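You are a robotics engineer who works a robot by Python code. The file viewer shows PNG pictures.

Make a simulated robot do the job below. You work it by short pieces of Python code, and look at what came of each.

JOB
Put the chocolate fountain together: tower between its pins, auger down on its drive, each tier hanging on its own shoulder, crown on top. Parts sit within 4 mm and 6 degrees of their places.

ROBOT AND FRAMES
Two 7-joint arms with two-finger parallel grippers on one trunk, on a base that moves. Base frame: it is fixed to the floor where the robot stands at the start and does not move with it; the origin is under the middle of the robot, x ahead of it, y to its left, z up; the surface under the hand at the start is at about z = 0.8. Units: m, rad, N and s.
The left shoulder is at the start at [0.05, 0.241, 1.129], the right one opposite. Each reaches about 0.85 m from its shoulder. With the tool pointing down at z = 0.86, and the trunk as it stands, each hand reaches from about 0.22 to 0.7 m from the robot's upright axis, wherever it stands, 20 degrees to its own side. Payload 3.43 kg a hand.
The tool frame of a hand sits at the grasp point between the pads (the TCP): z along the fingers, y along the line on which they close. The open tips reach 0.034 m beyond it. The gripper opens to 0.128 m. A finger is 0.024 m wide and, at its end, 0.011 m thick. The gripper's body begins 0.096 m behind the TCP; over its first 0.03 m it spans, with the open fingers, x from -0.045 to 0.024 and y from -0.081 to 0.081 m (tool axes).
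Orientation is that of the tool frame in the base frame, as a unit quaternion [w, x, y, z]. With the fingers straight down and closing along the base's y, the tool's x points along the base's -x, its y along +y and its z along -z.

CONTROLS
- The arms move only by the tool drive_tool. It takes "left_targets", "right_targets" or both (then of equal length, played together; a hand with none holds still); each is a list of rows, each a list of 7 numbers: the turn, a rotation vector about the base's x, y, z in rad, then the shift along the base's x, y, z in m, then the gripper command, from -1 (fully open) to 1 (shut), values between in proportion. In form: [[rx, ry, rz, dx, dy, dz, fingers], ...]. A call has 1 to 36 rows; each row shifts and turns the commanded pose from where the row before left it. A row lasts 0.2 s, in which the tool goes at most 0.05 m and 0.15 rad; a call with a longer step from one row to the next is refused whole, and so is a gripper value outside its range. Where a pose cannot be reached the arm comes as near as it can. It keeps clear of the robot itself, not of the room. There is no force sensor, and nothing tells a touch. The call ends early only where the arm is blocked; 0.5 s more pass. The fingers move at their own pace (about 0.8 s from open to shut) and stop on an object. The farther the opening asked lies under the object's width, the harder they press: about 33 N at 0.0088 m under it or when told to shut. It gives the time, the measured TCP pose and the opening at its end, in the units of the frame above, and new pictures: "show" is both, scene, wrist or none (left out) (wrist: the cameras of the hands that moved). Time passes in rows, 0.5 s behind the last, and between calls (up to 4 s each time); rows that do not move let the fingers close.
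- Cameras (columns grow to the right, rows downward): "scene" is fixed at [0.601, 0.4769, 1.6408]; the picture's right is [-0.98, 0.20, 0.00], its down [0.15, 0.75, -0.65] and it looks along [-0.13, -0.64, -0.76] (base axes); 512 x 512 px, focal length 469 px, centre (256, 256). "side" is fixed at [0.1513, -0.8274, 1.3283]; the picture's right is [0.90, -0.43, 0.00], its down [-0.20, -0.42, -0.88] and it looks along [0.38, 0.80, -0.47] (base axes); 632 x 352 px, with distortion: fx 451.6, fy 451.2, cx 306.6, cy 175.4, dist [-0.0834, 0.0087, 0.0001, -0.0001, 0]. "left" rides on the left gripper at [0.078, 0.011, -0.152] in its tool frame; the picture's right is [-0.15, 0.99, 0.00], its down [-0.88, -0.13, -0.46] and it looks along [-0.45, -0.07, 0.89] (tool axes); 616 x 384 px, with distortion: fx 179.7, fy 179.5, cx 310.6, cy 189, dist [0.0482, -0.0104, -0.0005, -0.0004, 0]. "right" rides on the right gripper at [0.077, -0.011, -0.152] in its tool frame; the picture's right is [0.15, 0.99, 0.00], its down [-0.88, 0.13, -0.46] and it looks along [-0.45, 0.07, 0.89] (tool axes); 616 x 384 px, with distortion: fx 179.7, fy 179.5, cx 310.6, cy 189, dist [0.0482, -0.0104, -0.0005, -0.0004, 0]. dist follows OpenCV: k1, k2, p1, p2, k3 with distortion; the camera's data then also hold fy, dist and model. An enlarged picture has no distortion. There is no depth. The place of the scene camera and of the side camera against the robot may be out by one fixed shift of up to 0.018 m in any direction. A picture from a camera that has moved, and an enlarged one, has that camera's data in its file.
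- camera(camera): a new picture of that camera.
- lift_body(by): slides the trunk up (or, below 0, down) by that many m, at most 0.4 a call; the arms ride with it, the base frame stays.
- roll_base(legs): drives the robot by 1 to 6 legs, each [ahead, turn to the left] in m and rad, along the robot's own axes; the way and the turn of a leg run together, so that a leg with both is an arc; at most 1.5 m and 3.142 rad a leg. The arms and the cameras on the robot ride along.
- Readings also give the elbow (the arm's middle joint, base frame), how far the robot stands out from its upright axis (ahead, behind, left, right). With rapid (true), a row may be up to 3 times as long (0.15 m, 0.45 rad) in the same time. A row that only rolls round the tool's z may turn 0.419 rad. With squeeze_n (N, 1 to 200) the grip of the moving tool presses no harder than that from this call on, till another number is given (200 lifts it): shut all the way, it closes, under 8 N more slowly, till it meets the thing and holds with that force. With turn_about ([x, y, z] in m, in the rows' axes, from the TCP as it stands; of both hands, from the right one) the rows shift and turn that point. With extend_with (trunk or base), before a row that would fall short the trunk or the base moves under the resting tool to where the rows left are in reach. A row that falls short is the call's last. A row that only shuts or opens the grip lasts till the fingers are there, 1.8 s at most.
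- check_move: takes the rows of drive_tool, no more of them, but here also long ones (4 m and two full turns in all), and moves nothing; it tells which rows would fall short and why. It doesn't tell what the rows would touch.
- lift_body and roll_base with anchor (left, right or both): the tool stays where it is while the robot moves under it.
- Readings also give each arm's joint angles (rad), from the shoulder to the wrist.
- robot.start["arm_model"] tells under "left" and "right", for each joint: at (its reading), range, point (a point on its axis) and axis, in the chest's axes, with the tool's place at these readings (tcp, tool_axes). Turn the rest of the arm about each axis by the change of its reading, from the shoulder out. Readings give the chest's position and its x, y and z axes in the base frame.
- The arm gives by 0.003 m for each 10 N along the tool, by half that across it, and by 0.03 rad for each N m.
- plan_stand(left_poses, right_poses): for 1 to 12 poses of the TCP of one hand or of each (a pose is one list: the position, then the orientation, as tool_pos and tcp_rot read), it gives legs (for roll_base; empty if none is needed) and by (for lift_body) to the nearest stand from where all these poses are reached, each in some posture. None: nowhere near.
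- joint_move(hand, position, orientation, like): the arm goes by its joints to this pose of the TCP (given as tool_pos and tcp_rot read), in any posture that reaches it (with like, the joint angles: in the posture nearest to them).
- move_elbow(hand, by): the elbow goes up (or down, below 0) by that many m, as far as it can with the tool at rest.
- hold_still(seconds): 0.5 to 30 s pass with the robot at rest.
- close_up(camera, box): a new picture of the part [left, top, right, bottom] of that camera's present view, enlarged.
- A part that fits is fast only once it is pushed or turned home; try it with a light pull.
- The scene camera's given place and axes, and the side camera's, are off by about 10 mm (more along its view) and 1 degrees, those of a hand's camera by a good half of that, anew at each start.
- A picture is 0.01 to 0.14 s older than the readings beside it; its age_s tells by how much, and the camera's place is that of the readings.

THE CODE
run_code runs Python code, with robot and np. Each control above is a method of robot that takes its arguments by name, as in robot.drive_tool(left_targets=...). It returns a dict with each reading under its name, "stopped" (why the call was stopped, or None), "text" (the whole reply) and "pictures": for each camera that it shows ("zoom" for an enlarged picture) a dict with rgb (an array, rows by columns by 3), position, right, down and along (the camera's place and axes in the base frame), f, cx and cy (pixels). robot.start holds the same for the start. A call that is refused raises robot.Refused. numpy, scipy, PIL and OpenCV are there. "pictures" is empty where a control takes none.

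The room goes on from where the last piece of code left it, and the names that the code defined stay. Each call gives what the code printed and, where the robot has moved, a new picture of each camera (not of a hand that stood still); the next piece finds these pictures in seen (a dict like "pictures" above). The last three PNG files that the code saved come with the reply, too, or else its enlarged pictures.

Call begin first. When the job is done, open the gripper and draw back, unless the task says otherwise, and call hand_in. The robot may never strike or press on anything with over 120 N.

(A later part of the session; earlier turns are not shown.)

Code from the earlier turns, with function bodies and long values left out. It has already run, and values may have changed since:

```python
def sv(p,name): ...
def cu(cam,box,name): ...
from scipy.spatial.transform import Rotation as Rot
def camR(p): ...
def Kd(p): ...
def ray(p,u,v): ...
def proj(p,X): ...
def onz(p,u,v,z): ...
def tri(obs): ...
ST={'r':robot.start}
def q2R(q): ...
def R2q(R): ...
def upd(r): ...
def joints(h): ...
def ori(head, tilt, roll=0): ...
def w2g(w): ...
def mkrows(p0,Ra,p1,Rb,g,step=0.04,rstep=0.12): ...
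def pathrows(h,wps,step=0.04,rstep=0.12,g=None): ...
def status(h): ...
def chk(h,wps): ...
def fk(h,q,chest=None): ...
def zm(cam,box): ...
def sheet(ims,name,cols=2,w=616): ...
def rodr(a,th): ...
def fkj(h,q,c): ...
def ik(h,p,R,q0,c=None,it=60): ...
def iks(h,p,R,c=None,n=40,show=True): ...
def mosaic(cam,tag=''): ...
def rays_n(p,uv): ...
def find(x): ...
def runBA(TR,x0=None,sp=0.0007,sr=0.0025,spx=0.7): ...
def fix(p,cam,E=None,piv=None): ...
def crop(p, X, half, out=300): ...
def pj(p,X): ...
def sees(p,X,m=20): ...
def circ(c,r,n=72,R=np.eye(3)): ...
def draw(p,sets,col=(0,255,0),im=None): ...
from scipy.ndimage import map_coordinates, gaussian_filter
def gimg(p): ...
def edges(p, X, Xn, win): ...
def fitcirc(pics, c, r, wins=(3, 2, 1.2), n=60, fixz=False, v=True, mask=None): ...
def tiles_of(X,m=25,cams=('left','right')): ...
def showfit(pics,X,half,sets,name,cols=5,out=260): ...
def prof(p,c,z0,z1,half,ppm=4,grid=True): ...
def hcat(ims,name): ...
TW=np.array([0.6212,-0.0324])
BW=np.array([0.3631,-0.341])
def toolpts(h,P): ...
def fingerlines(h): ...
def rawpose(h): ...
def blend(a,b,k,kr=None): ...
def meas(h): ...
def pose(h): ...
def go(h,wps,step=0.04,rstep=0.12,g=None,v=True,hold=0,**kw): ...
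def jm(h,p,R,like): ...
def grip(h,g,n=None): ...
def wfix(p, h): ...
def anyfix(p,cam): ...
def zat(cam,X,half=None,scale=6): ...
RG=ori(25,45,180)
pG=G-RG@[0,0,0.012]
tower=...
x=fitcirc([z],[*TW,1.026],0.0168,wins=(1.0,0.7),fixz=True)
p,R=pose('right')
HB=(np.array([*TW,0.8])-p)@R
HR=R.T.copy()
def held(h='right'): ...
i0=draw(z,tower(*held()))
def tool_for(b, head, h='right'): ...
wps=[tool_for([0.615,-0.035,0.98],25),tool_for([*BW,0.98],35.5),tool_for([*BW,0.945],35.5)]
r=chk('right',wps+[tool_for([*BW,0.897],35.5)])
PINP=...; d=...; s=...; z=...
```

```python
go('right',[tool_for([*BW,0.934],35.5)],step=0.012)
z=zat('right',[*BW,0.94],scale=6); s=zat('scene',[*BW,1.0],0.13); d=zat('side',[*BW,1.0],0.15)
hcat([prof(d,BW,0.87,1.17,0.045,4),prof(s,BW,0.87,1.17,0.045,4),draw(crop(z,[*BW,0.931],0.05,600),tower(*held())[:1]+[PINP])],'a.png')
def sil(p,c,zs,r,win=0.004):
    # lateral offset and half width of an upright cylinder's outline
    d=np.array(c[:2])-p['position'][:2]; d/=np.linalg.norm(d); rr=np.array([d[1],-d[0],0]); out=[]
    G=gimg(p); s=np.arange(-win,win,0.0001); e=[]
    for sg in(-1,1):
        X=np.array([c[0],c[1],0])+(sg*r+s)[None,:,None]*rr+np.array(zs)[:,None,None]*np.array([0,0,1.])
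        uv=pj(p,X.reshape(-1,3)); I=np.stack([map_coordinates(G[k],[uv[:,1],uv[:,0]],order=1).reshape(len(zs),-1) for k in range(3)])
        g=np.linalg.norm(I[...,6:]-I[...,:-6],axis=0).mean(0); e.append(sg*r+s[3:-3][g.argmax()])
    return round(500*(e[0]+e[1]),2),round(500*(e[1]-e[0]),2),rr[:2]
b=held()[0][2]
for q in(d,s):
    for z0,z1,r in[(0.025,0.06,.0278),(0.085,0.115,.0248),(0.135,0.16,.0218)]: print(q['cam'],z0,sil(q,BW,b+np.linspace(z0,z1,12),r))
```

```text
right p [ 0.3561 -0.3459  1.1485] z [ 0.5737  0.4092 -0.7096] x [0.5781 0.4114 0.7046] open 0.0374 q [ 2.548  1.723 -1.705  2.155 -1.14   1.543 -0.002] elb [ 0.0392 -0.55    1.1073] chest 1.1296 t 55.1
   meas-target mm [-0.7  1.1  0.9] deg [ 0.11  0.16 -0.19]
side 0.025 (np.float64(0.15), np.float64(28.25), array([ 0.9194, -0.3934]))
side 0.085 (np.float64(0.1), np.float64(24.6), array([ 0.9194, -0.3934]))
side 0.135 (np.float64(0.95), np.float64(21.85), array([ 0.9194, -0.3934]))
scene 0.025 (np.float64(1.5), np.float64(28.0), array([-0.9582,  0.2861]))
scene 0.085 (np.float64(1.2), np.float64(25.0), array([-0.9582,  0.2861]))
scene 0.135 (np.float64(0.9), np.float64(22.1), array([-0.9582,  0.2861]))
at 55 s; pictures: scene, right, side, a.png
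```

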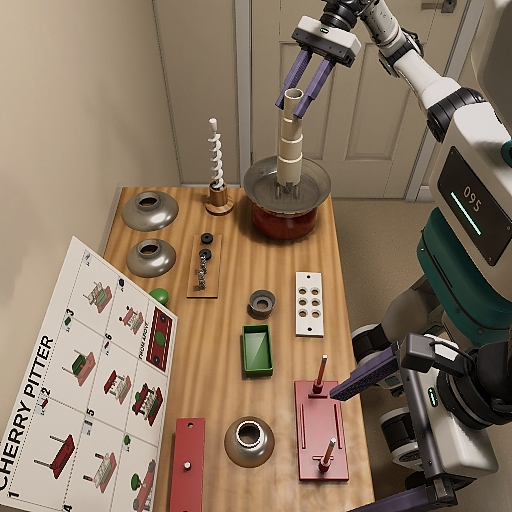

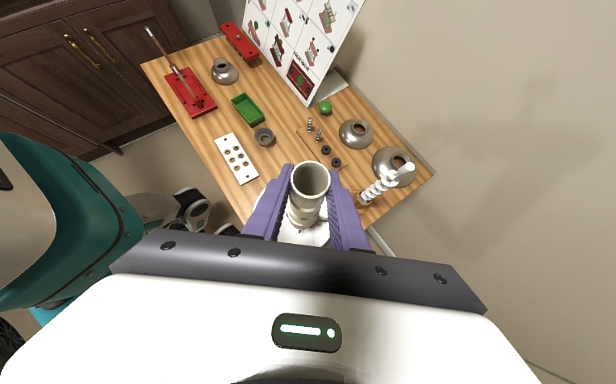

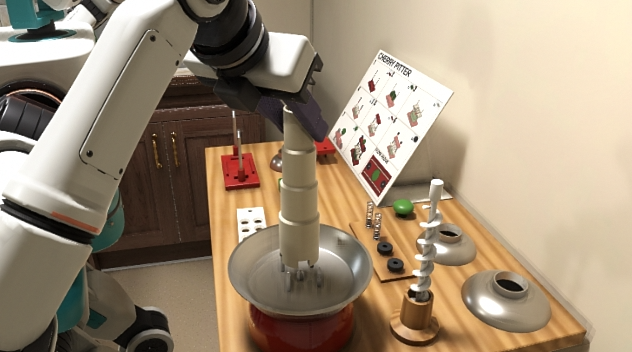

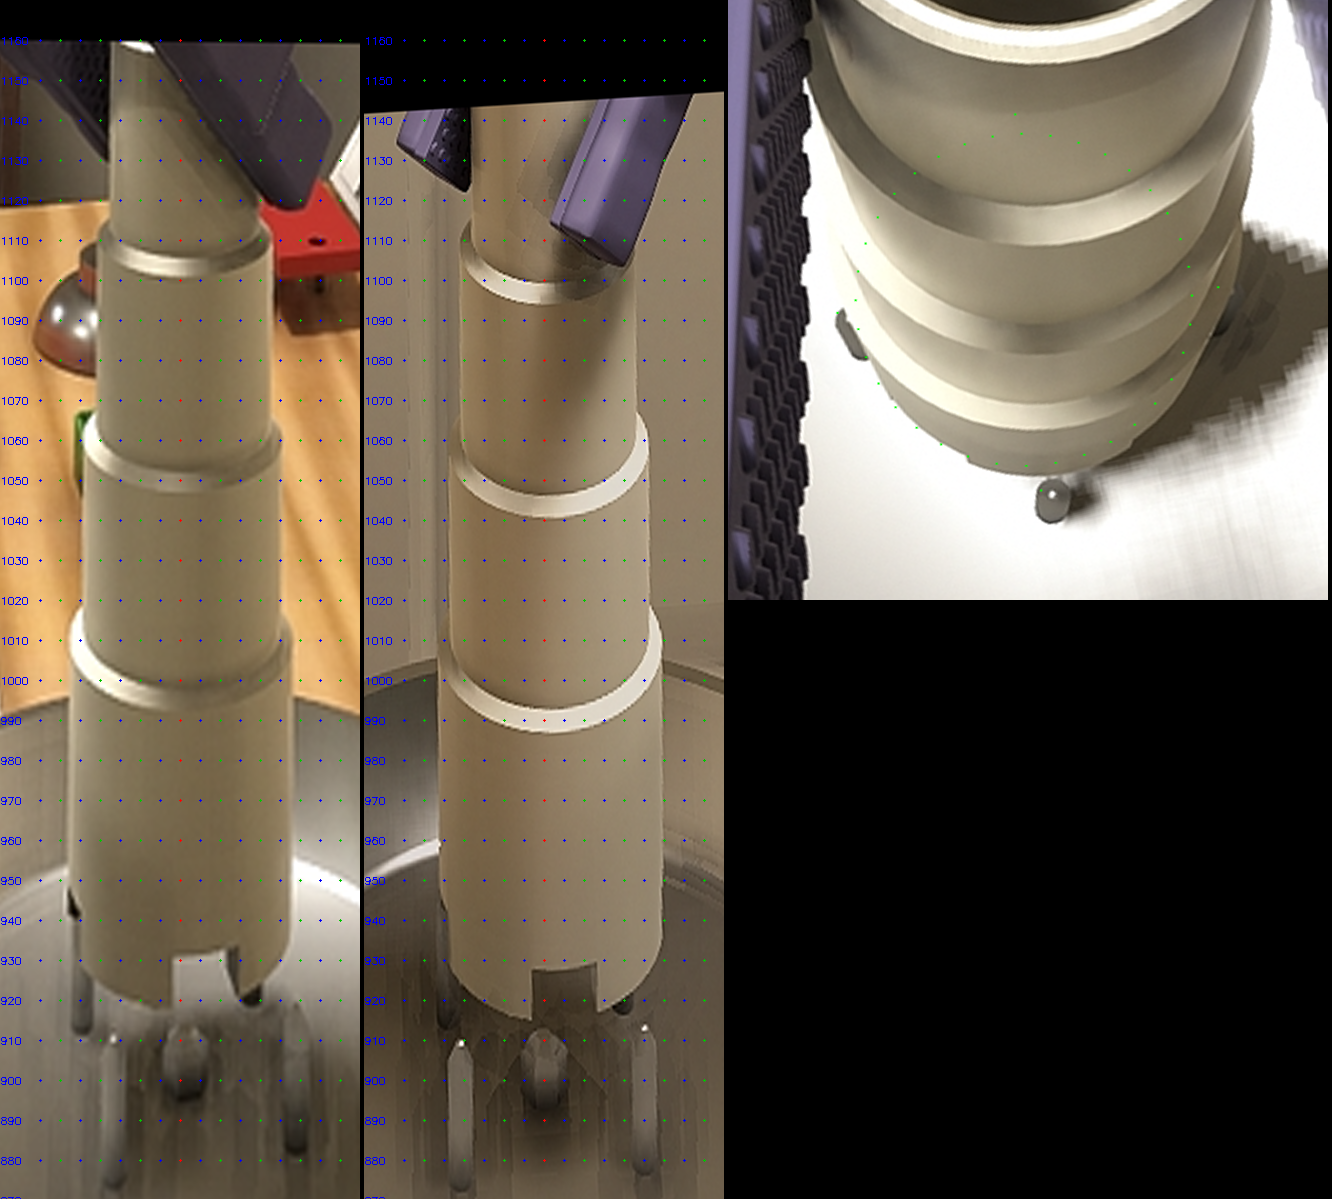

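```python
p,R=pose('right')
go('right',[(p+[0.0011,-0.0009,0],None),(p+[0.0011,-0.0009,-0.018],None)],step=0.006)
def look_tower(name):
    z=zat('right',[*BW,0.94],scale=6); s=zat('scene',[*BW,1.0],0.13); d=zat('side',[*BW,1.0],0.15)
    hcat([prof(d,BW,0.86,1.15,0.045,3),prof(s,BW,0.86,1.15,0.045,3),draw(z,tower(*held())+[PINP])],name)
    b=held()[0][2]
    for q in(d,s):
        print(q['cam'],[sil(q,BW,b+np.linspace(z0,z1,12),r)[0] for z0,z1,r in[(0.035,0.06,.0278),(0.085,0.115,.0248),(0.135,0.16,.0218)]])
look_tower('a.png')
```

```text
right p [ 0.3573 -0.3469  1.1305] z [ 0.5727  0.41   -0.7099] x [0.5792 0.4104 0.7043] open 0.0374 q [ 2.515  1.763 -1.723  2.185 -1.166  1.511 -0.028] elb [ 0.0296 -0.5482  1.0925] chest 1.1296 t 56.3
   meas-target mm [ 0.4 -0.2  0. ] deg [ 0.15  0.16 -0.02]
side [np.float64(1.95), np.float64(2.4), np.float64(2.8)]
scene [np.float64(-0.45), np.float64(-1.05), np.float64(-1.35)]
at 56 s; pictures: scene, right, side, a.png
```

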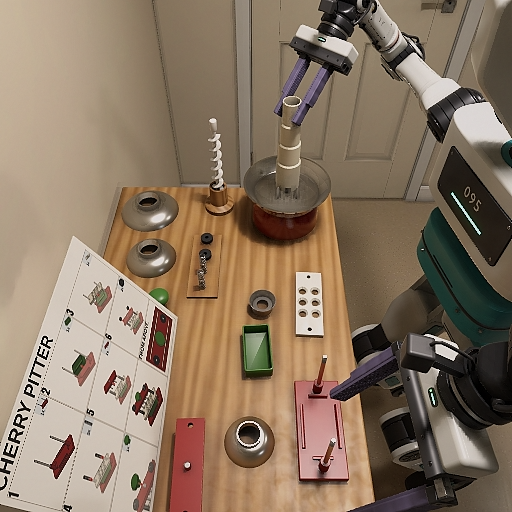

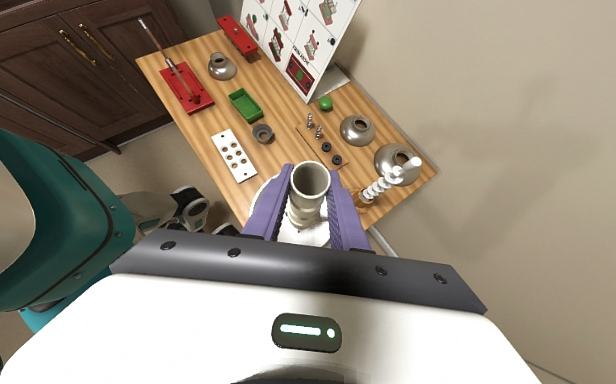

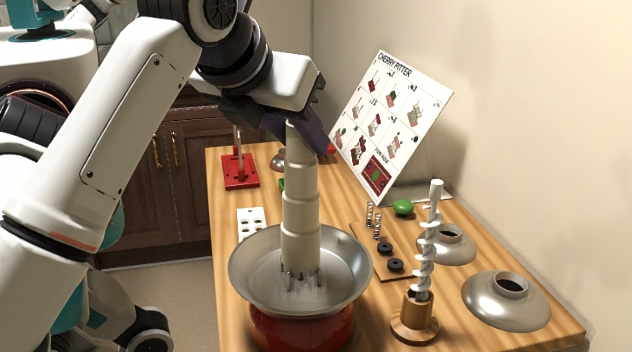

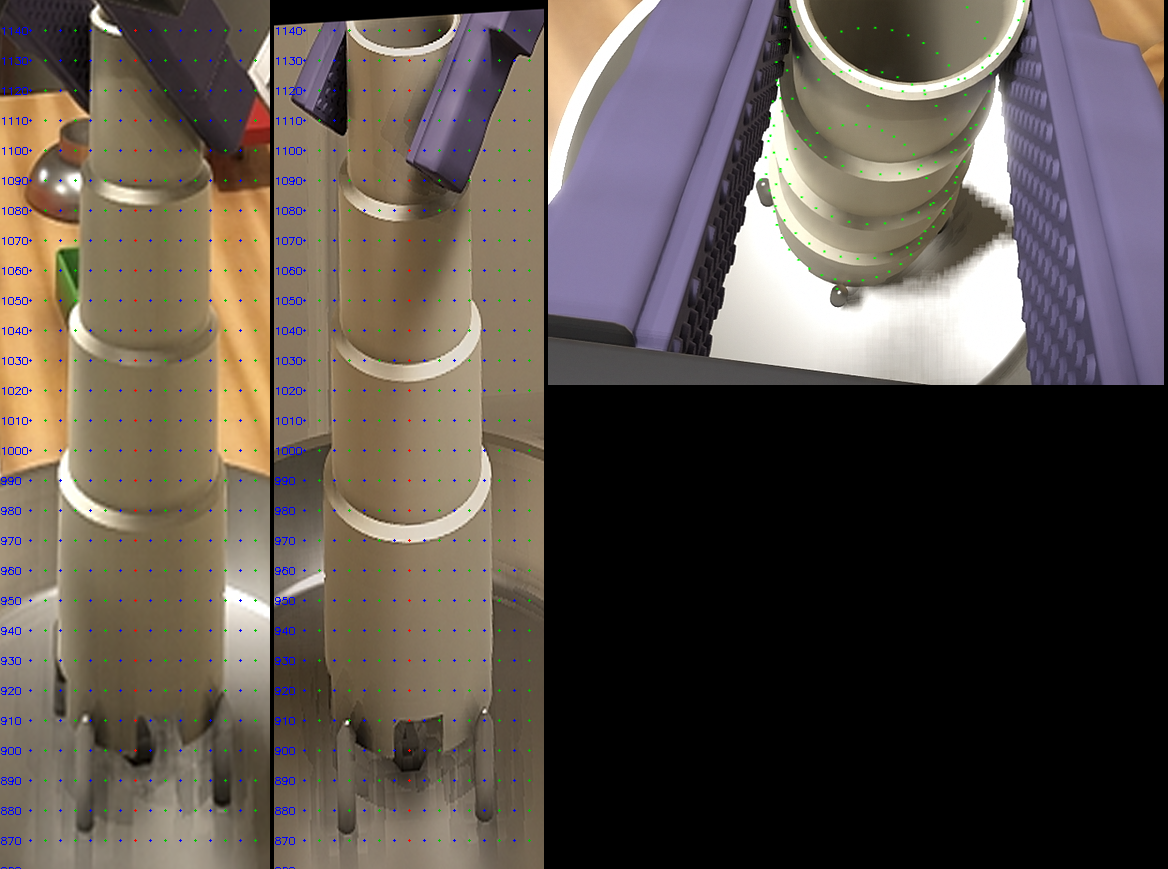

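```python
p,R=pose('right')
go('right',[(p+[-0.0008,0.0002,-0.021],None)],step=0.006)
look_tower('a.png')
```

```text
right p [ 0.3566 -0.3472  1.1097] z [ 0.5722  0.4108 -0.7098] x [0.5796 0.4099 0.7044] open 0.0374 q [ 2.56   1.829 -1.815  2.229 -1.21   1.492 -0.054] elb [ 0.0221 -0.5481  1.0801] chest 1.1323 t 57.6
   meas-target mm [ 0.1 -1.6  0.5] deg [0.11 0.07 0.02]
side [np.float64(1.8), np.float64(2.45), np.float64(2.65)]
scene [np.float64(-0.3), np.float64(-0.7), np.float64(-1.05)]
at 58 s; pictures: scene, right, side, a.png
```

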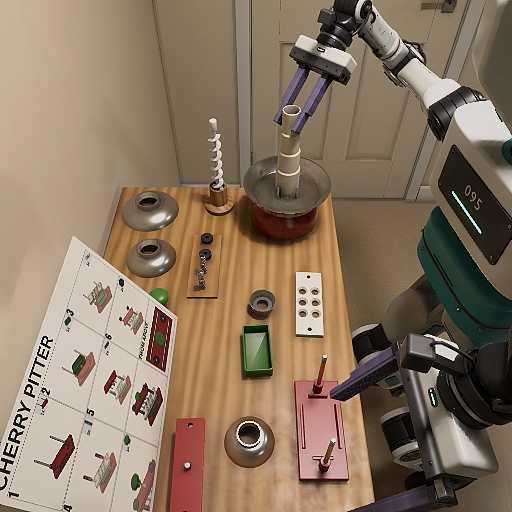

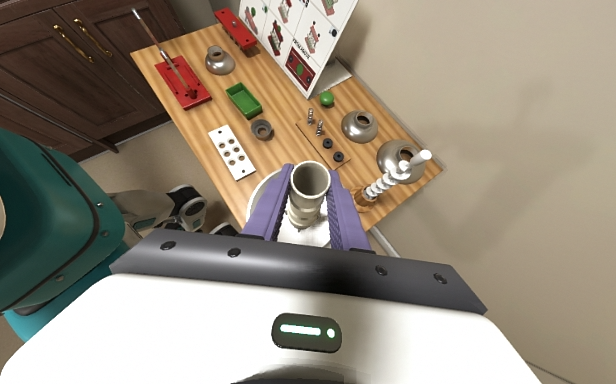

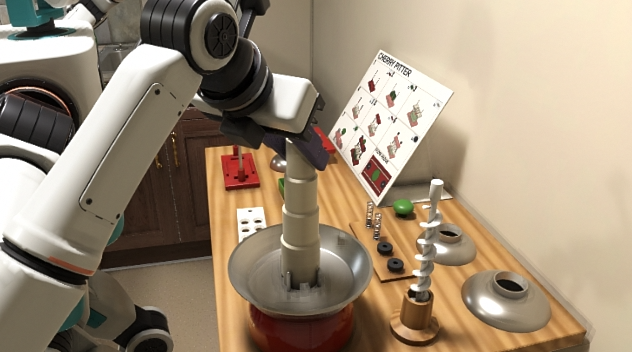

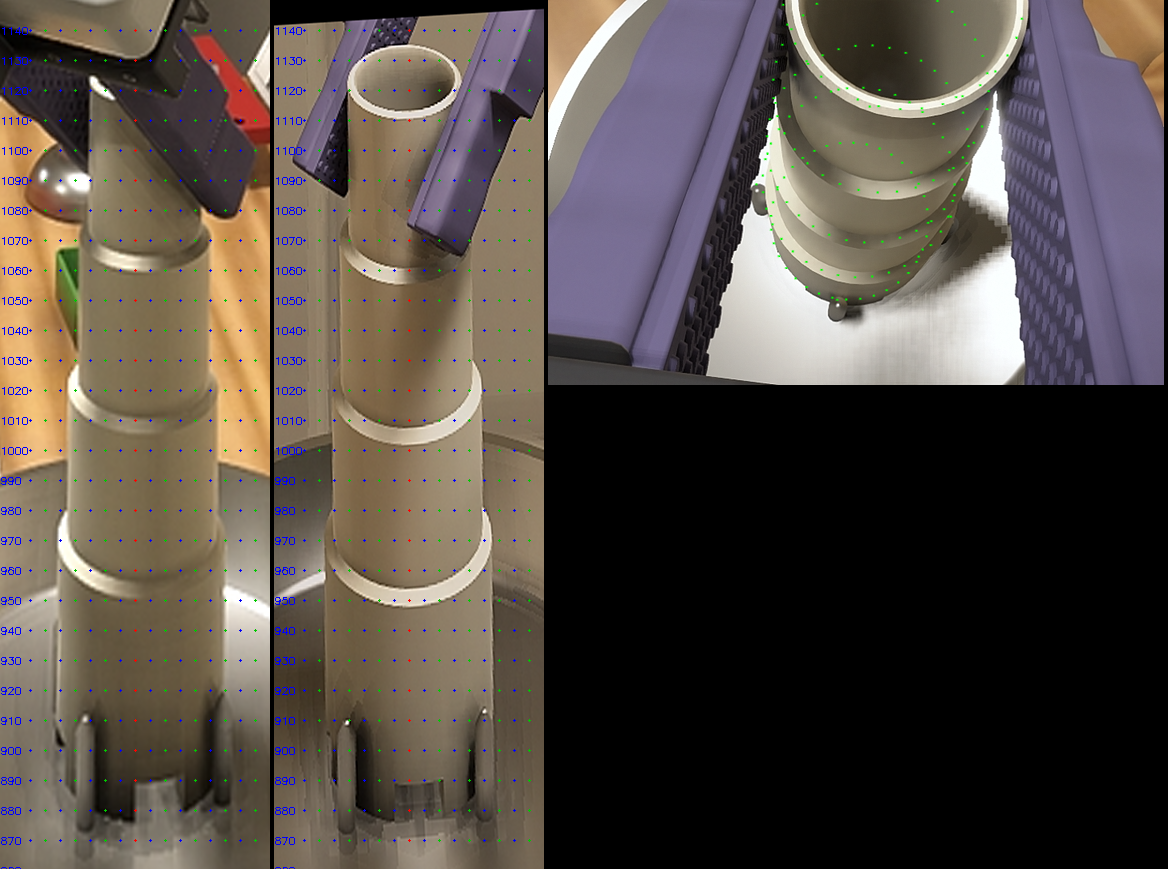

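```python
p,R=pose('right')
go('right',[(p+[-0.0003,0.0003,-0.0028],None)],step=0.003)
s0=zat('scene',[*BW,1.0],0.13)
grip('right',w2g(0.046)); grip('right',w2g(0.075))
p,R=pose('right')
go('right',[(p-R[:,2]*0.075,None)],step=0.025)
s=zat('scene',[*BW,1.0],0.13); d=zat('side',[*BW,1.0],0.15); z=zat('right',[*BW,1.05],scale=4)
tower=lambda b,R=np.eye(3),n=36:[circ(np.array(b)+R@[0,0,z],r,n,R) for z,r in[(0,.028),(.0705,.028),(.1205,.025),(.1705,.022),(.2235,.019)]]
hcat([prof(s0,BW,0.86,1.15,0.045,3),prof(s,BW,0.86,1.15,0.045,3),prof(d,BW,0.86,1.15,0.045,3),draw(z,tower([*BW,0.898])+[PINP])],'a.png')
for q in(d,s):
    print(q['cam'],[sil(q,BW,0.898+np.linspace(z0,z1,12),r)[0] for z0,z1,r in[(0.04,0.06,.0278),(0.085,0.115,.0248),(0.135,0.16,.0218),(0.185,0.21,.0188)]])
```

```text
right p [ 0.3565 -0.3471  1.1076] z [ 0.5741  0.4101 -0.7087] x [0.5783 0.4097 0.7055] open 0.0374 q [ 2.557  1.836 -1.813  2.238 -1.213  1.489 -0.056] elb [ 0.0207 -0.5424  1.0787] chest 1.1323 t 58.0
   meas-target mm [ 0.9 -1.1  2.8] deg [-0.04 -0.26 -0.09]
right opening 0.0452 t 58.7
right opening 0.0746 t 59.7
right p [ 0.3128 -0.3779  1.1601] z [ 0.5759  0.41   -0.7073] x [0.5773 0.4086 0.707 ] open 0.0746 q [ 2.616  1.831 -1.613  2.135 -1.075  1.726 -0.051] elb [ 0.0206 -0.5453  1.0774] chest 1.1322 t 61.0
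   meas-target mm [-1.4 -0.1 -1.2] deg [ 0.07 -0.23 -0.11]
side [np.float64(1.6), np.float64(1.75), np.float64(2.1), np.float64(2.65)]
scene [np.float64(-0.15), np.float64(-0.35), np.float64(-0.5), np.float64(-0.65)]
at 61 s; pictures: scene, right, side, a.png
```

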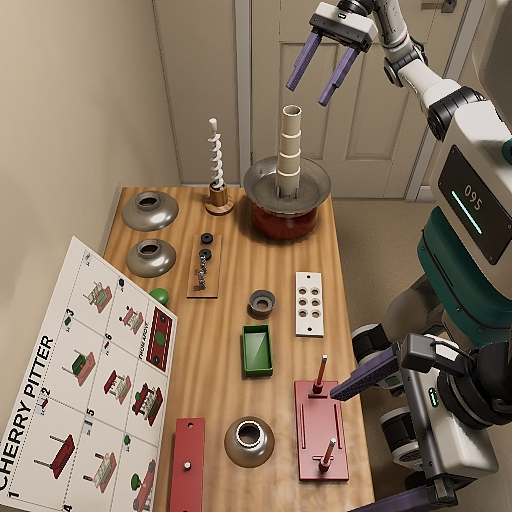

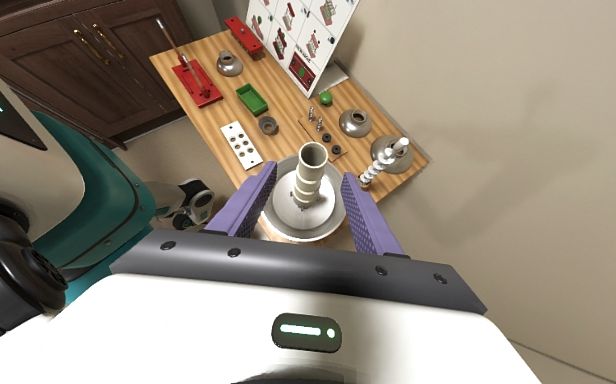

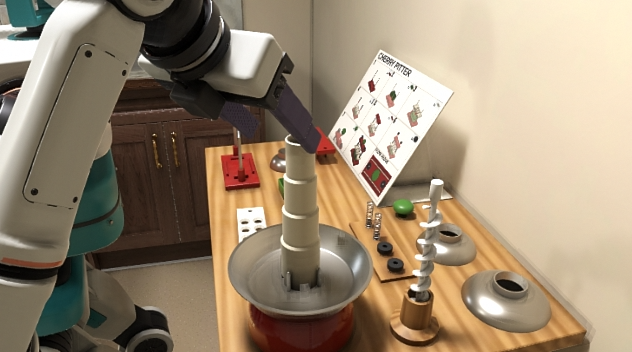

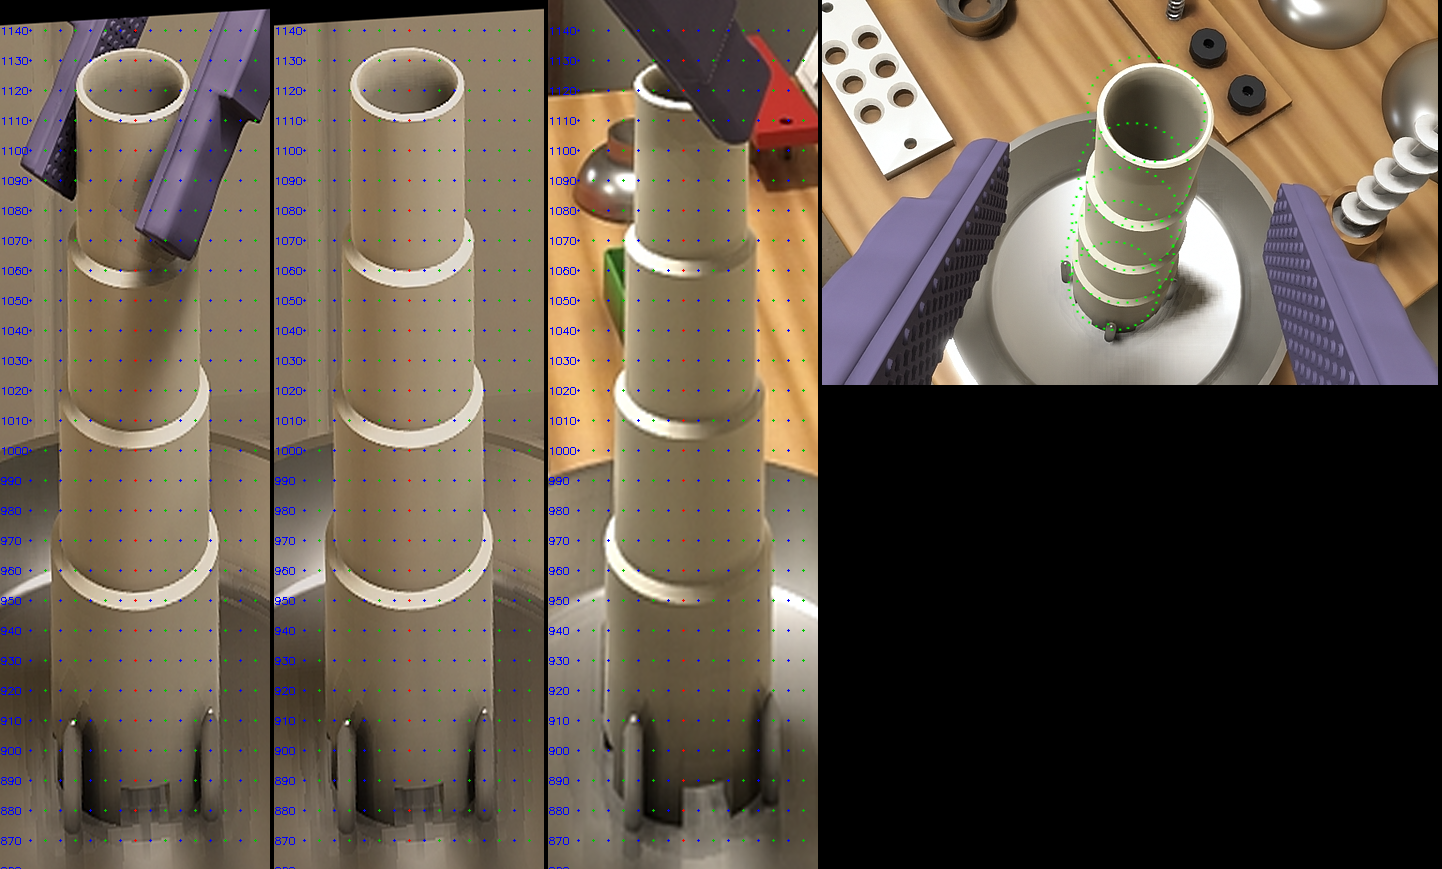

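```python
CORN=np.array([-0.012,0,0.034])
def corner_pose(c,zc,head,tilt,beyond):
    R=ori(head,tilt,180); hd=np.array([np.cos(np.radians(head)),np.sin(np.radians(head)),0])
    return np.array([c[0],c[1],zc])+beyond*hd-R@CORN,R
AU=np.array([0.5226,-0.4227])
pA,RA=corner_pose(AU,1.043,45,45,0.005)
p,R=pose('right'); pre=pA-RA[:,2]*0.05
wps=[(p+[0,0,0.05],None),([pre[0],pre[1],1.21],RA),(pre,RA)]
r=chk('right',wps+[(pA,RA),(pA+[0,0,0.33],RA)])
go('right',wps,g=w2g(0.05),step=0.03)
auger=lambda t,R=np.eye(3),n=24:[circ(np.array(t)+R@[0,0,z],r,n,R) for z,r in[(0,.008),(-.025,.008)]]+[np.array(t)+np.outer(np.linspace(-.25,0,26),R[:,2])]
z=zat('right',[*AU,1.03],scale=4); s=zat('scene',[*AU,1.05],0.07)
sheet([draw(q,auger([*AU,1.065])+[fingerlines('right')]) for q in(z,s)],'a.png')
```

```text
right hand would fall short: row 5 (row 5: joint 6 at its end (1 is at the shoulder); short by 0.05 m and 0.0 rad; the last pose is in reach with the trunk moved by 0.05 m; with extend_with the robot looks for a place from which the rows are in reach)
right p [ 0.4906 -0.4556  1.1117] z [ 0.5001  0.4999 -0.7071] x [0.4985 0.5015 0.7071] open 0.0506 q [ 2.11   1.45  -1.7    1.426 -1.018  1.408 -0.747] elb [ 0.101  -0.5476  1.1593] chest 1.1323 t 64.0
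   meas-target mm [ 0.7 -0.7  1.4] deg [-0.1  -0.1   0.13]
at 64 s; pictures: scene, right, side, a.png
```

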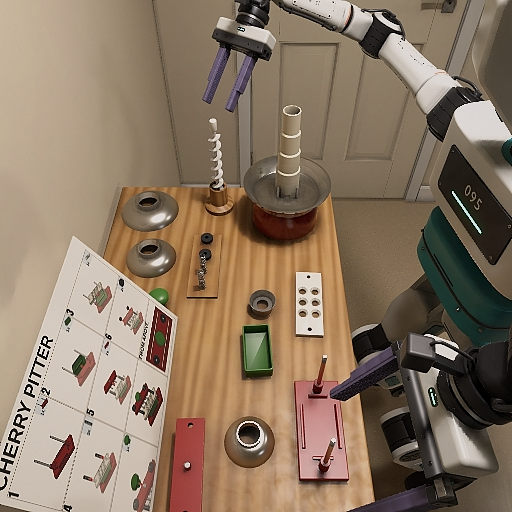

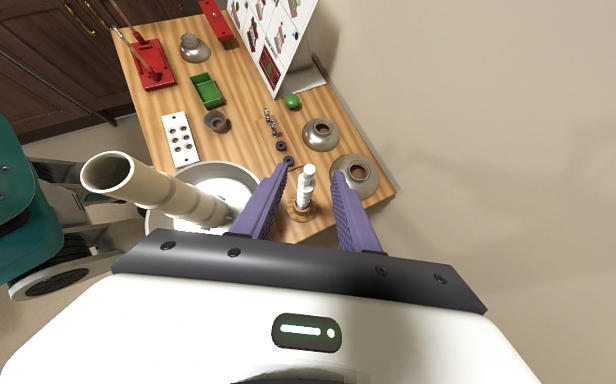

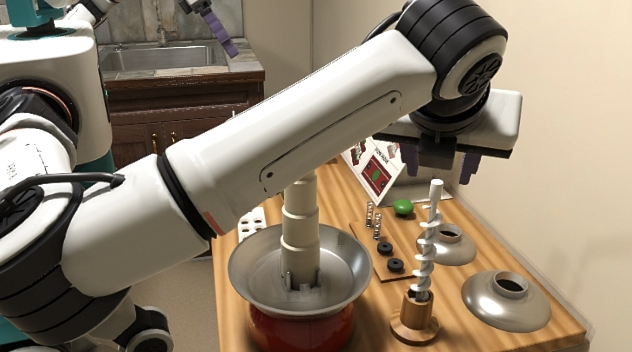

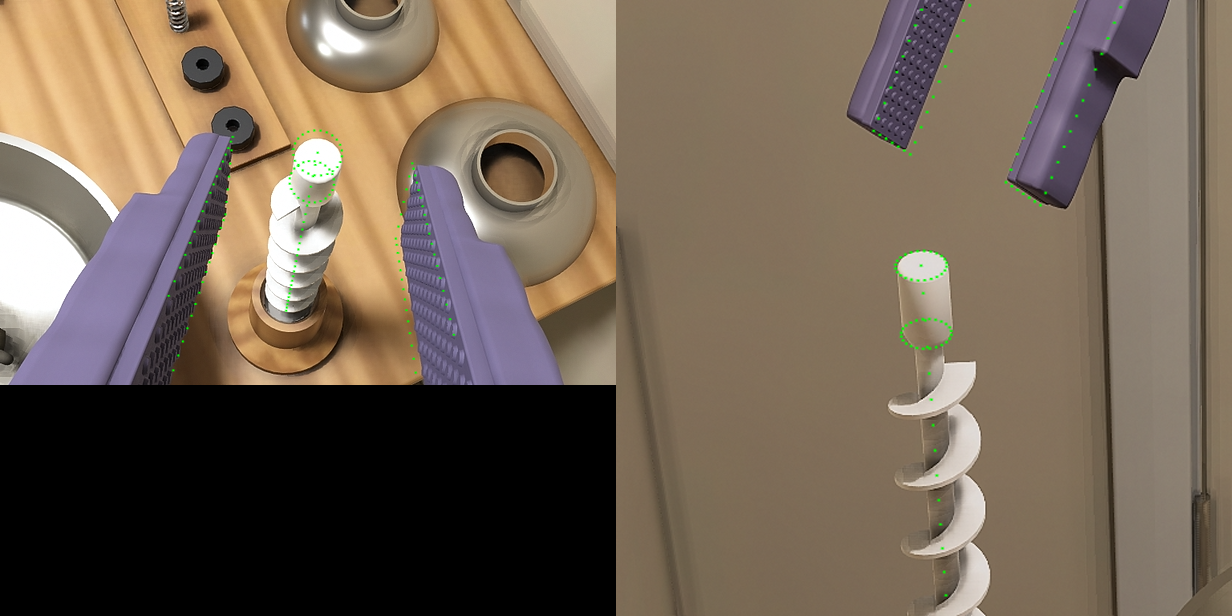

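```python
z6_=zat('right',[*AU,1.06],scale=6)
T=tiles_of([*AU,1.065],12,('left','right'))
showfit(T+[z6_],[*AU,1.06],0.025,auger([*AU,1.065]),'a.png',4,300)
print(tri([(z,317,159),(s,306,267)]))
print(onz(z,317,159,1.065))
pT_=fitcirc([zat('right',[*BW,1.1215],scale=4),zat('scene',[*BW,1.1215])],[*BW,1.1215],0.019,wins=(2,1.2,0.8))
```

```text
(array([ 0.515 , -0.4179,  1.05  ]), array([0.011, 0.011]))
[ 0.5211 -0.4246  1.065 ]
c [ 0.3635 -0.3419  1.1216] r 0.0191 med mm 0.09 n 89
at 64 s; pictures: a.png
```

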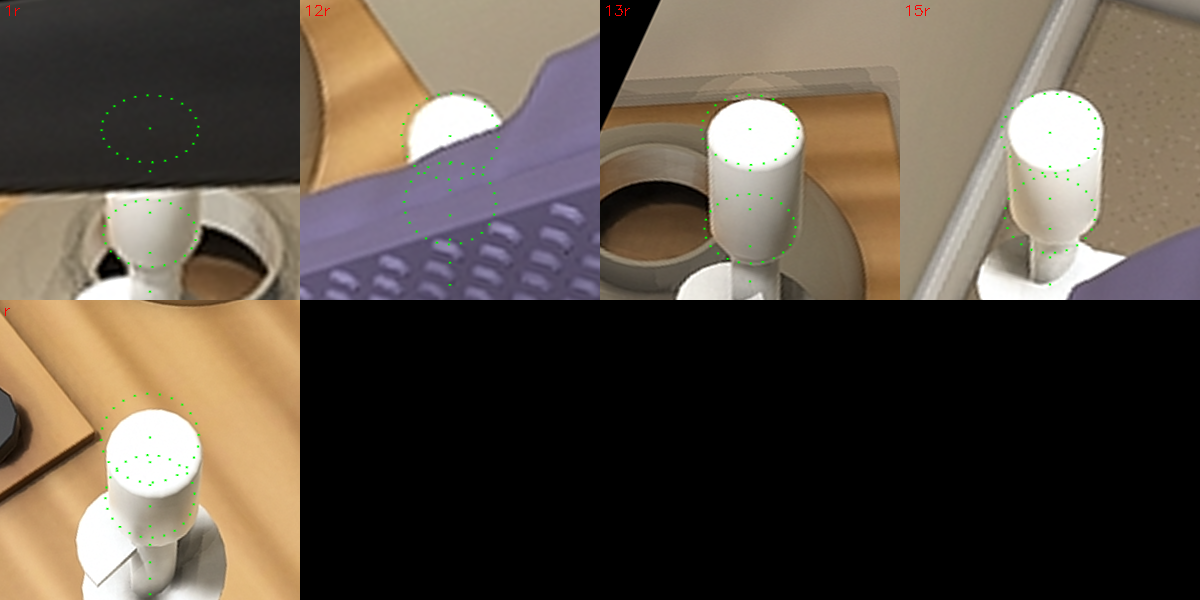

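```python
AU=np.array([0.5215,-0.4243]); TT=np.array([0.3635,-0.3419,1.1215])
pA,RA=corner_pose(AU,1.043,45,45,0.005)
go('right',[(pA,RA)],step=0.02,g=w2g(0.04))
z=zat('right',[*AU,1.05],scale=6); s=zat('scene',[*AU,1.05]); d=zat('side',[*AU,1.05])
sheet([draw(q,auger([*AU,1.065])+[fingerlines('right')]) for q in(z,d,s)],'a.png')
```

```text
right p [ 0.5143 -0.4315  1.0749] z [ 0.4995  0.5004 -0.7071] x [0.4986 0.5015 0.7071] open 0.0393 q [ 2.014  1.428 -1.737  1.478 -1.011  1.258 -0.75 ] elb [ 0.1082 -0.5425  1.1564] chest 1.1322 t 65.0
   meas-target mm [ 0.7  0.7 -1.6] deg [-0.08 -0.08  0.22]
at 65 s; pictures: scene, right, side, a.png
```

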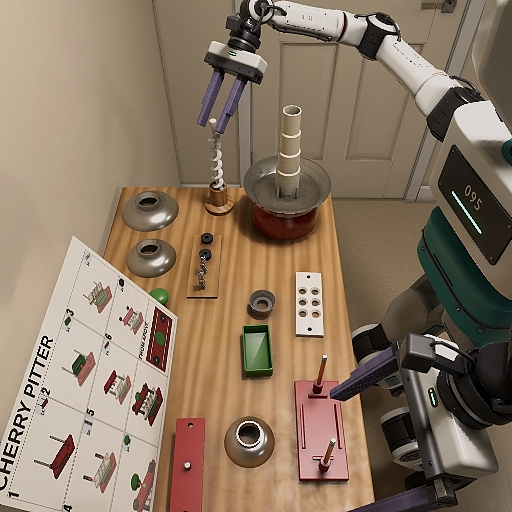

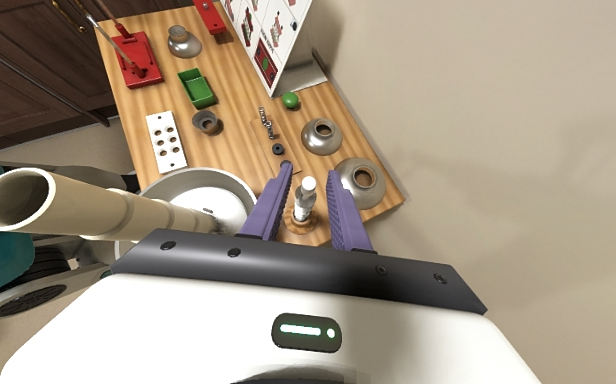

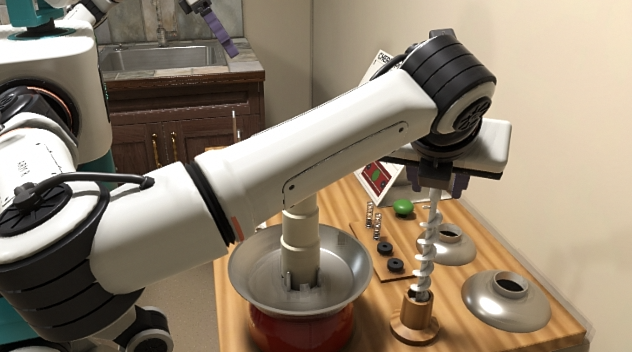

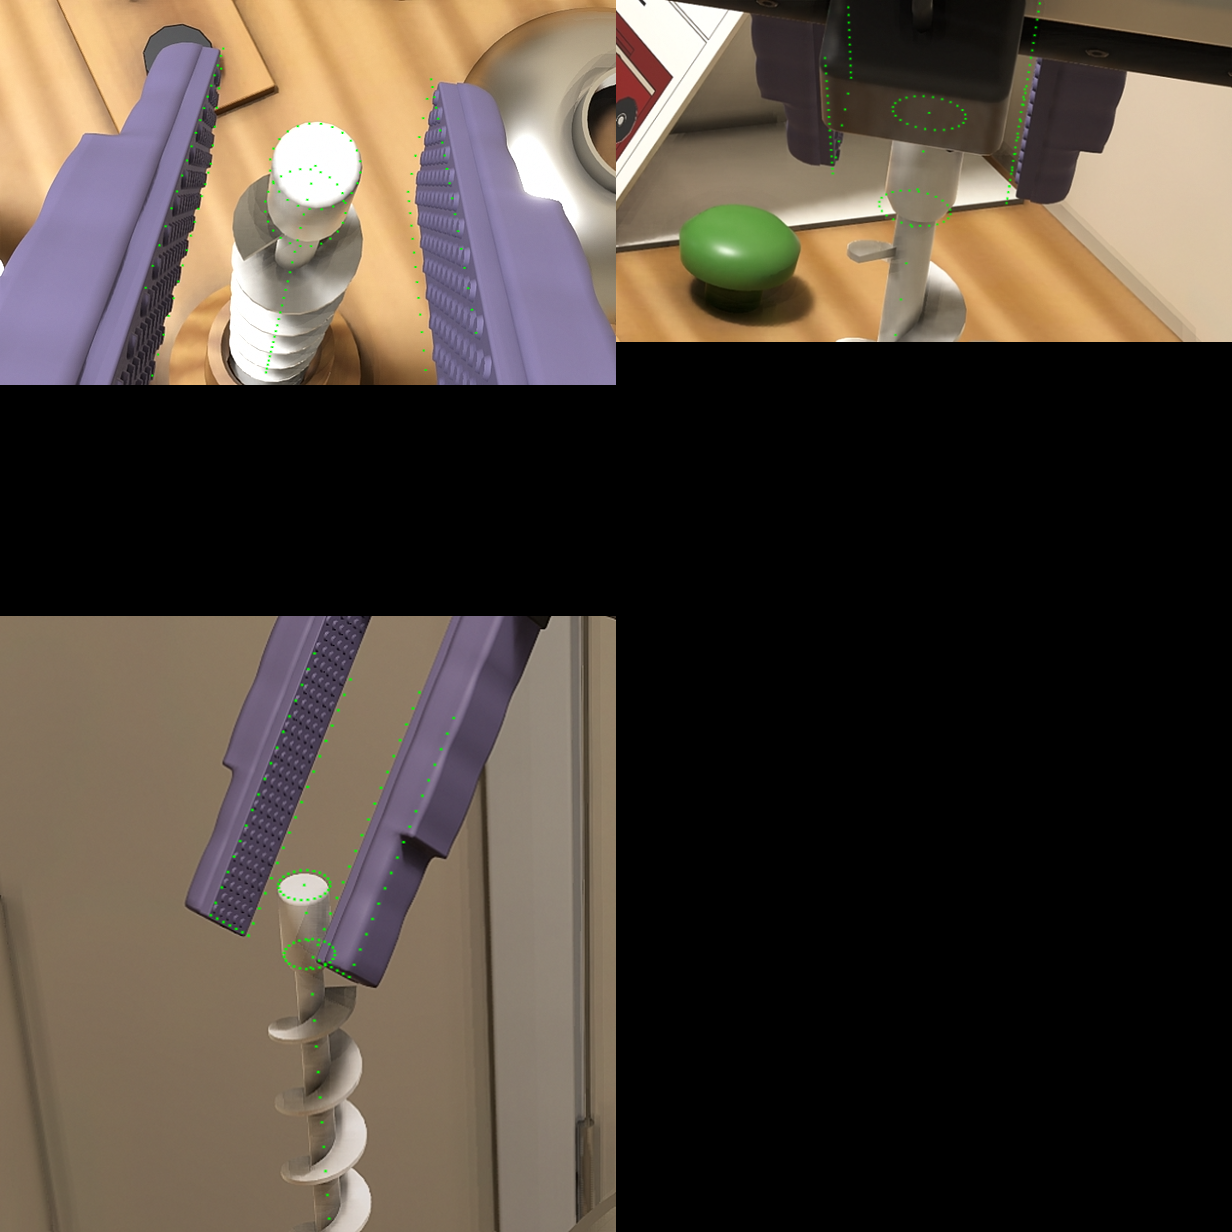

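```python
grip('right',w2g(0.023)); grip('right',1.0,n=35)
p,R=pose('right'); HB=(np.array([*AU,1.065])-p)@R; HR=R.T.copy()
z0=zat('right',[*AU,1.05],scale=6); i0=draw(z0,auger(*held()))
go('right',[(p+[0,0,0.02],None)],step=0.007)
go('right',[(p+[0,0,0.13],None)],step=0.018)
t=held()[0]
z=zat('right',t-[0,0,0.015],scale=6); s=zat('scene',t-[0,0,0.13],0.13); d=zat('side',t-[0,0,0.2],0.1)
sheet([i0,draw(z,auger(*held()))],'a.png')
hcat([prof(s,t,t[2]-0.3,t[2]+0.01,0.04,3),prof(d,t,t[2]-0.3,t[2]+0.01,0.04,3),zat('side',t-[0,0,0.24])['rgb']],'b.png'); print(t)
```

```text
right opening 0.0236 t 65.9
right opening 0.0144 t 66.9
right p [ 0.5142 -0.4319  1.0949] z [ 0.4996  0.5006 -0.707 ] x [0.4979 0.5019 0.7072] open 0.0144 q [ 2.042  1.408 -1.703  1.452 -1.016  1.311 -0.724] elb [ 0.1126 -0.544   1.1598] chest 1.1322 t 68.0
   meas-target mm [-0.4 -1.2 -0.1] deg [-0.03 -0.06  0.07]
right p [ 0.5132 -0.4313  1.2049] z [ 0.4983  0.5004 -0.708 ] x [0.4979 0.5035 0.7062] open 0.0144 q [ 2.285  1.22  -1.716  1.208 -0.997  1.552 -0.651] elb [ 0.1461 -0.5263  1.2058] chest 1.1277 t 69.7
   meas-target mm [-2.   0.4 -0. ] deg [-0.12  0.09  0.13]
[ 0.5203 -0.4241  1.195 ]
at 70 s; pictures: scene, right, side, a.png, b.png
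```

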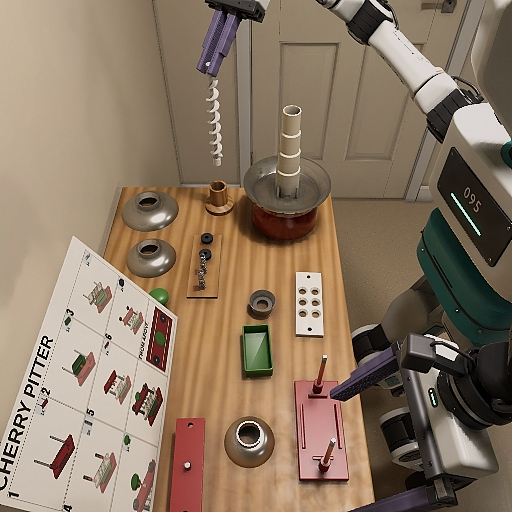

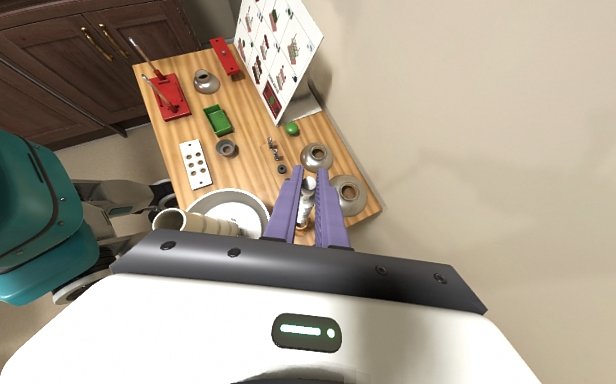

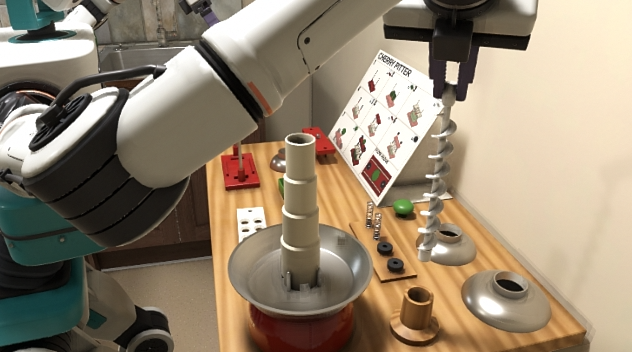

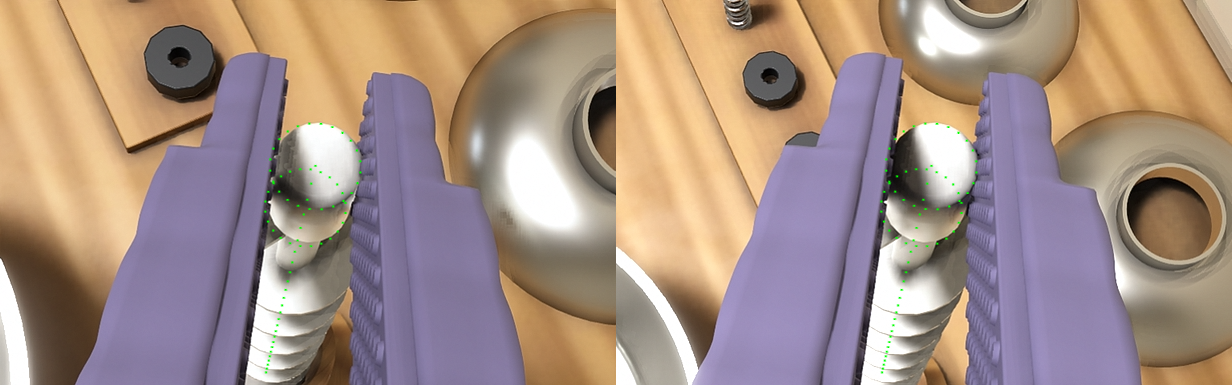

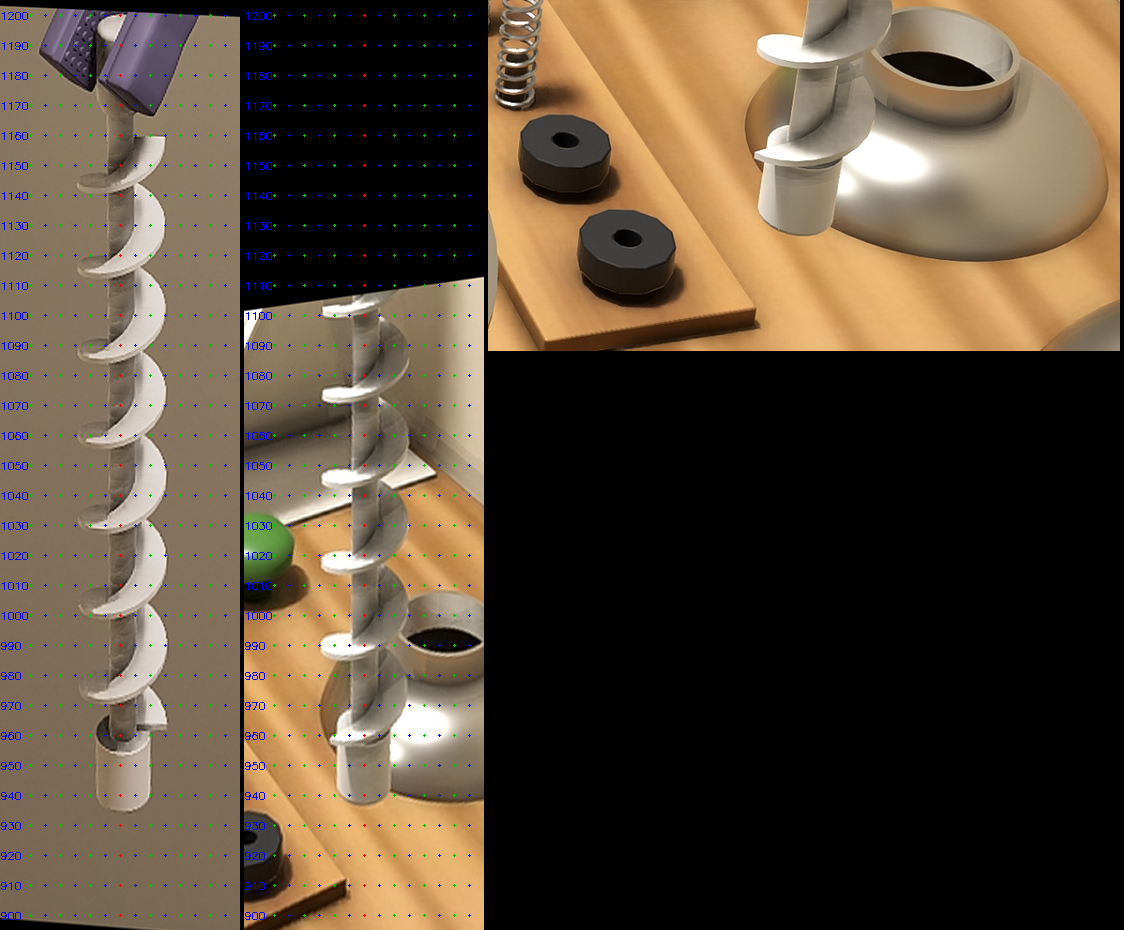

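```python
hb=t-[0,0,0.24]
sheet([crop(zat(c,hb),hb,0.02,500)['rgb'] for c in('scene','side')],'a.png',2,500)
status('left')
c=np.array(ST['r']['chest position'])+[0,0,0.09]
for nm,p_,R_ in [('below',[0.46,-0.12,1.14],ori(-55,90,0)),('side',[0.46,-0.12,1.06],ori(-55,80,90)),('side2',[0.46,-0.12,1.06],ori(-55,80,-90))]:
    print(nm); iks('left',p_,R_,c=c,n=30)
for hd in (20,45,70):
  for z_ in (1.40,1.16):
    print('right',hd,z_); q,pts=ik('right',np.array([0.356,-0.349,z_]),ori(hd,45,180),joints('right'),c=c); print(q,None if q is None else pts[3])
```

```text
left p [0.4499 0.3315 1.1208] z [ 0.4945 -0.0854 -0.865 ] x [ 0.8523 -0.1479  0.5018] open 0.1281 q [ 2.164  1.286 -1.553  2.004  1.689 -1.587 -2.567] elb [0.1386 0.5346 1.1902] chest 1.1277 t 69.7
below
  q [ 0.17 -0.31 -0.45  2.13  0.54 -1.02 -0.52] elb [0.12 0.14 0.93] wr [0.32 0.07 1.14] marg 0.10
  q [ 0.45  0.12 -0.73  2.13  0.43 -0.76  0.08] elb [0.2  0.27 0.95] wr [0.32 0.07 1.14] marg 0.38
  q [ 1.39  0.5  -1.67  2.13 -0.32 -0.69  1.69] elb [0.33 0.37 1.17] wr [0.32 0.07 1.14] marg 0.38
  q [ 1.94  0.3  -2.22  2.13 -0.53 -0.93  2.4 ] elb [0.34 0.32 1.32] wr [0.32 0.07 1.14] marg 0.35
  q [ 0.24 -0.17 -0.52  2.13 -2.61  0.94  2.78] elb [0.14 0.18 0.93] wr [0.32 0.07 1.14] marg 0.22
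  q [ 0.51  0.18 -0.78  2.13 -2.75  0.73 -2.95] elb [0.21 0.28 0.96] wr [0.32 0.07 1.14] marg 0.05
  q [ 1.36  0.51 -1.64  2.13  2.84  0.68 -1.5 ] elb [0.32 0.37 1.16] wr [0.32 0.07 1.14] marg 0.02
side
  q [ 0.22 -0.05 -0.59  2.07  0.49 -0.93 -1.86] elb [0.14 0.21 0.92] wr [0.33 0.07 1.1 ] marg 0.35
  q [ 0.07 -0.33 -0.41  2.07  0.49 -1.09 -2.21] elb [0.09 0.13 0.93] wr [0.33 0.07 1.1 ] marg 0.07
  q [ 1.01  0.48 -1.4   2.07  0.02 -0.63 -0.5 ] elb [0.29 0.37 1.07] wr [0.33 0.07 1.1 ] marg 0.44
  q [ 1.47  0.45 -1.87  2.07 -0.29 -0.69  0.19] elb [0.34 0.36 1.18] wr [0.33 0.07 1.1 ] marg 0.44
  q [ 0.05 -0.37 -0.39  2.07 -2.66  1.11  0.89] elb [0.08 0.12 0.93] wr [0.33 0.07 1.1 ] marg 0.03
  q [ 0.42  0.19 -0.8   2.07 -2.72  0.79  1.66] elb [0.19 0.29 0.94] wr [0.33 0.07 1.1 ] marg 0.14
  q [ 0.62  0.34 -1.    2.07 -2.84  0.7   2.01] elb [0.23 0.33 0.98] wr [0.33 0.07 1.1 ] marg 0.02
side2
  q [ 0.11 -0.25 -0.46  2.07  0.49 -1.04  1.04] elb [0.1  0.16 0.92] wr [0.33 0.07 1.1 ] marg 0.16
  q [ 1.23  0.49 -1.63  2.07 -0.14 -0.65  2.98] elb [0.32 0.37 1.12] wr [0.33 0.07 1.1 ] marg 0.02
  q [ 1.65  0.38 -2.06  2.07 -0.39 -0.76 -2.69] elb [0.34 0.34 1.23] wr [0.33 0.07 1.1 ] marg 0.31
  q [ 1.93  0.18 -2.36  2.07 -0.48 -0.91 -2.26] elb [0.34 0.28 1.31] wr [0.33 0.07 1.1 ] marg 0.21
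  q [ 0.04 -0.38 -0.39  2.07 -2.66  1.11 -2.26] elb [0.08 0.12 0.93] wr [0.33 0.07 1.1 ] marg 0.02
  q [ 0.41  0.18 -0.79  2.07 -2.72  0.79 -1.49] elb [0.19 0.28 0.94] wr [0.33 0.07 1.1 ] marg 0.14
  q [ 0.62  0.34 -1.    2.07 -2.84  0.7  -1.13] elb [0.23 0.33 0.98] wr [0.33 0.07 1.1 ] marg 0.02
  q [ 1.48  0.45 -1.89  2.07  2.84  0.7   0.22] elb [0.34 0.36 1.19] wr [0.33 0.07 1.1 ] marg 0.02
right 20 1.4
[ 2.7241  1.2841 -1.5531  1.7863 -1.151   1.8021  0.3527] [ 0.0935 -0.5329  1.3156]
right 20 1.16
[ 2.3554  1.9147 -1.6928  2.4402 -1.4351  1.3972  0.2521] [-0.0084 -0.5398  1.1555]
right 45 1.4
[ 2.6398  1.2966 -1.5599  1.5889 -0.9222  1.8004 -0.1183] [ 0.1    -0.5342  1.3084]
right 45 1.16
[ 2.3016  1.881  -1.7314  2.1981 -1.126   1.3947 -0.3456] [-0.0038 -0.5425  1.1648]
right 70 1.4
[ 2.523   1.2093 -1.5706  1.3368 -0.7043  1.9261 -0.5586] [ 0.125  -0.5241  1.3224]
right 70 1.16
[ 2.1985  1.7222 -1.7593  1.936  -0.8669  1.5139 -0.856 ] [ 0.0307 -0.5507  1.1988]
at 70 s; pictures: a.png
```

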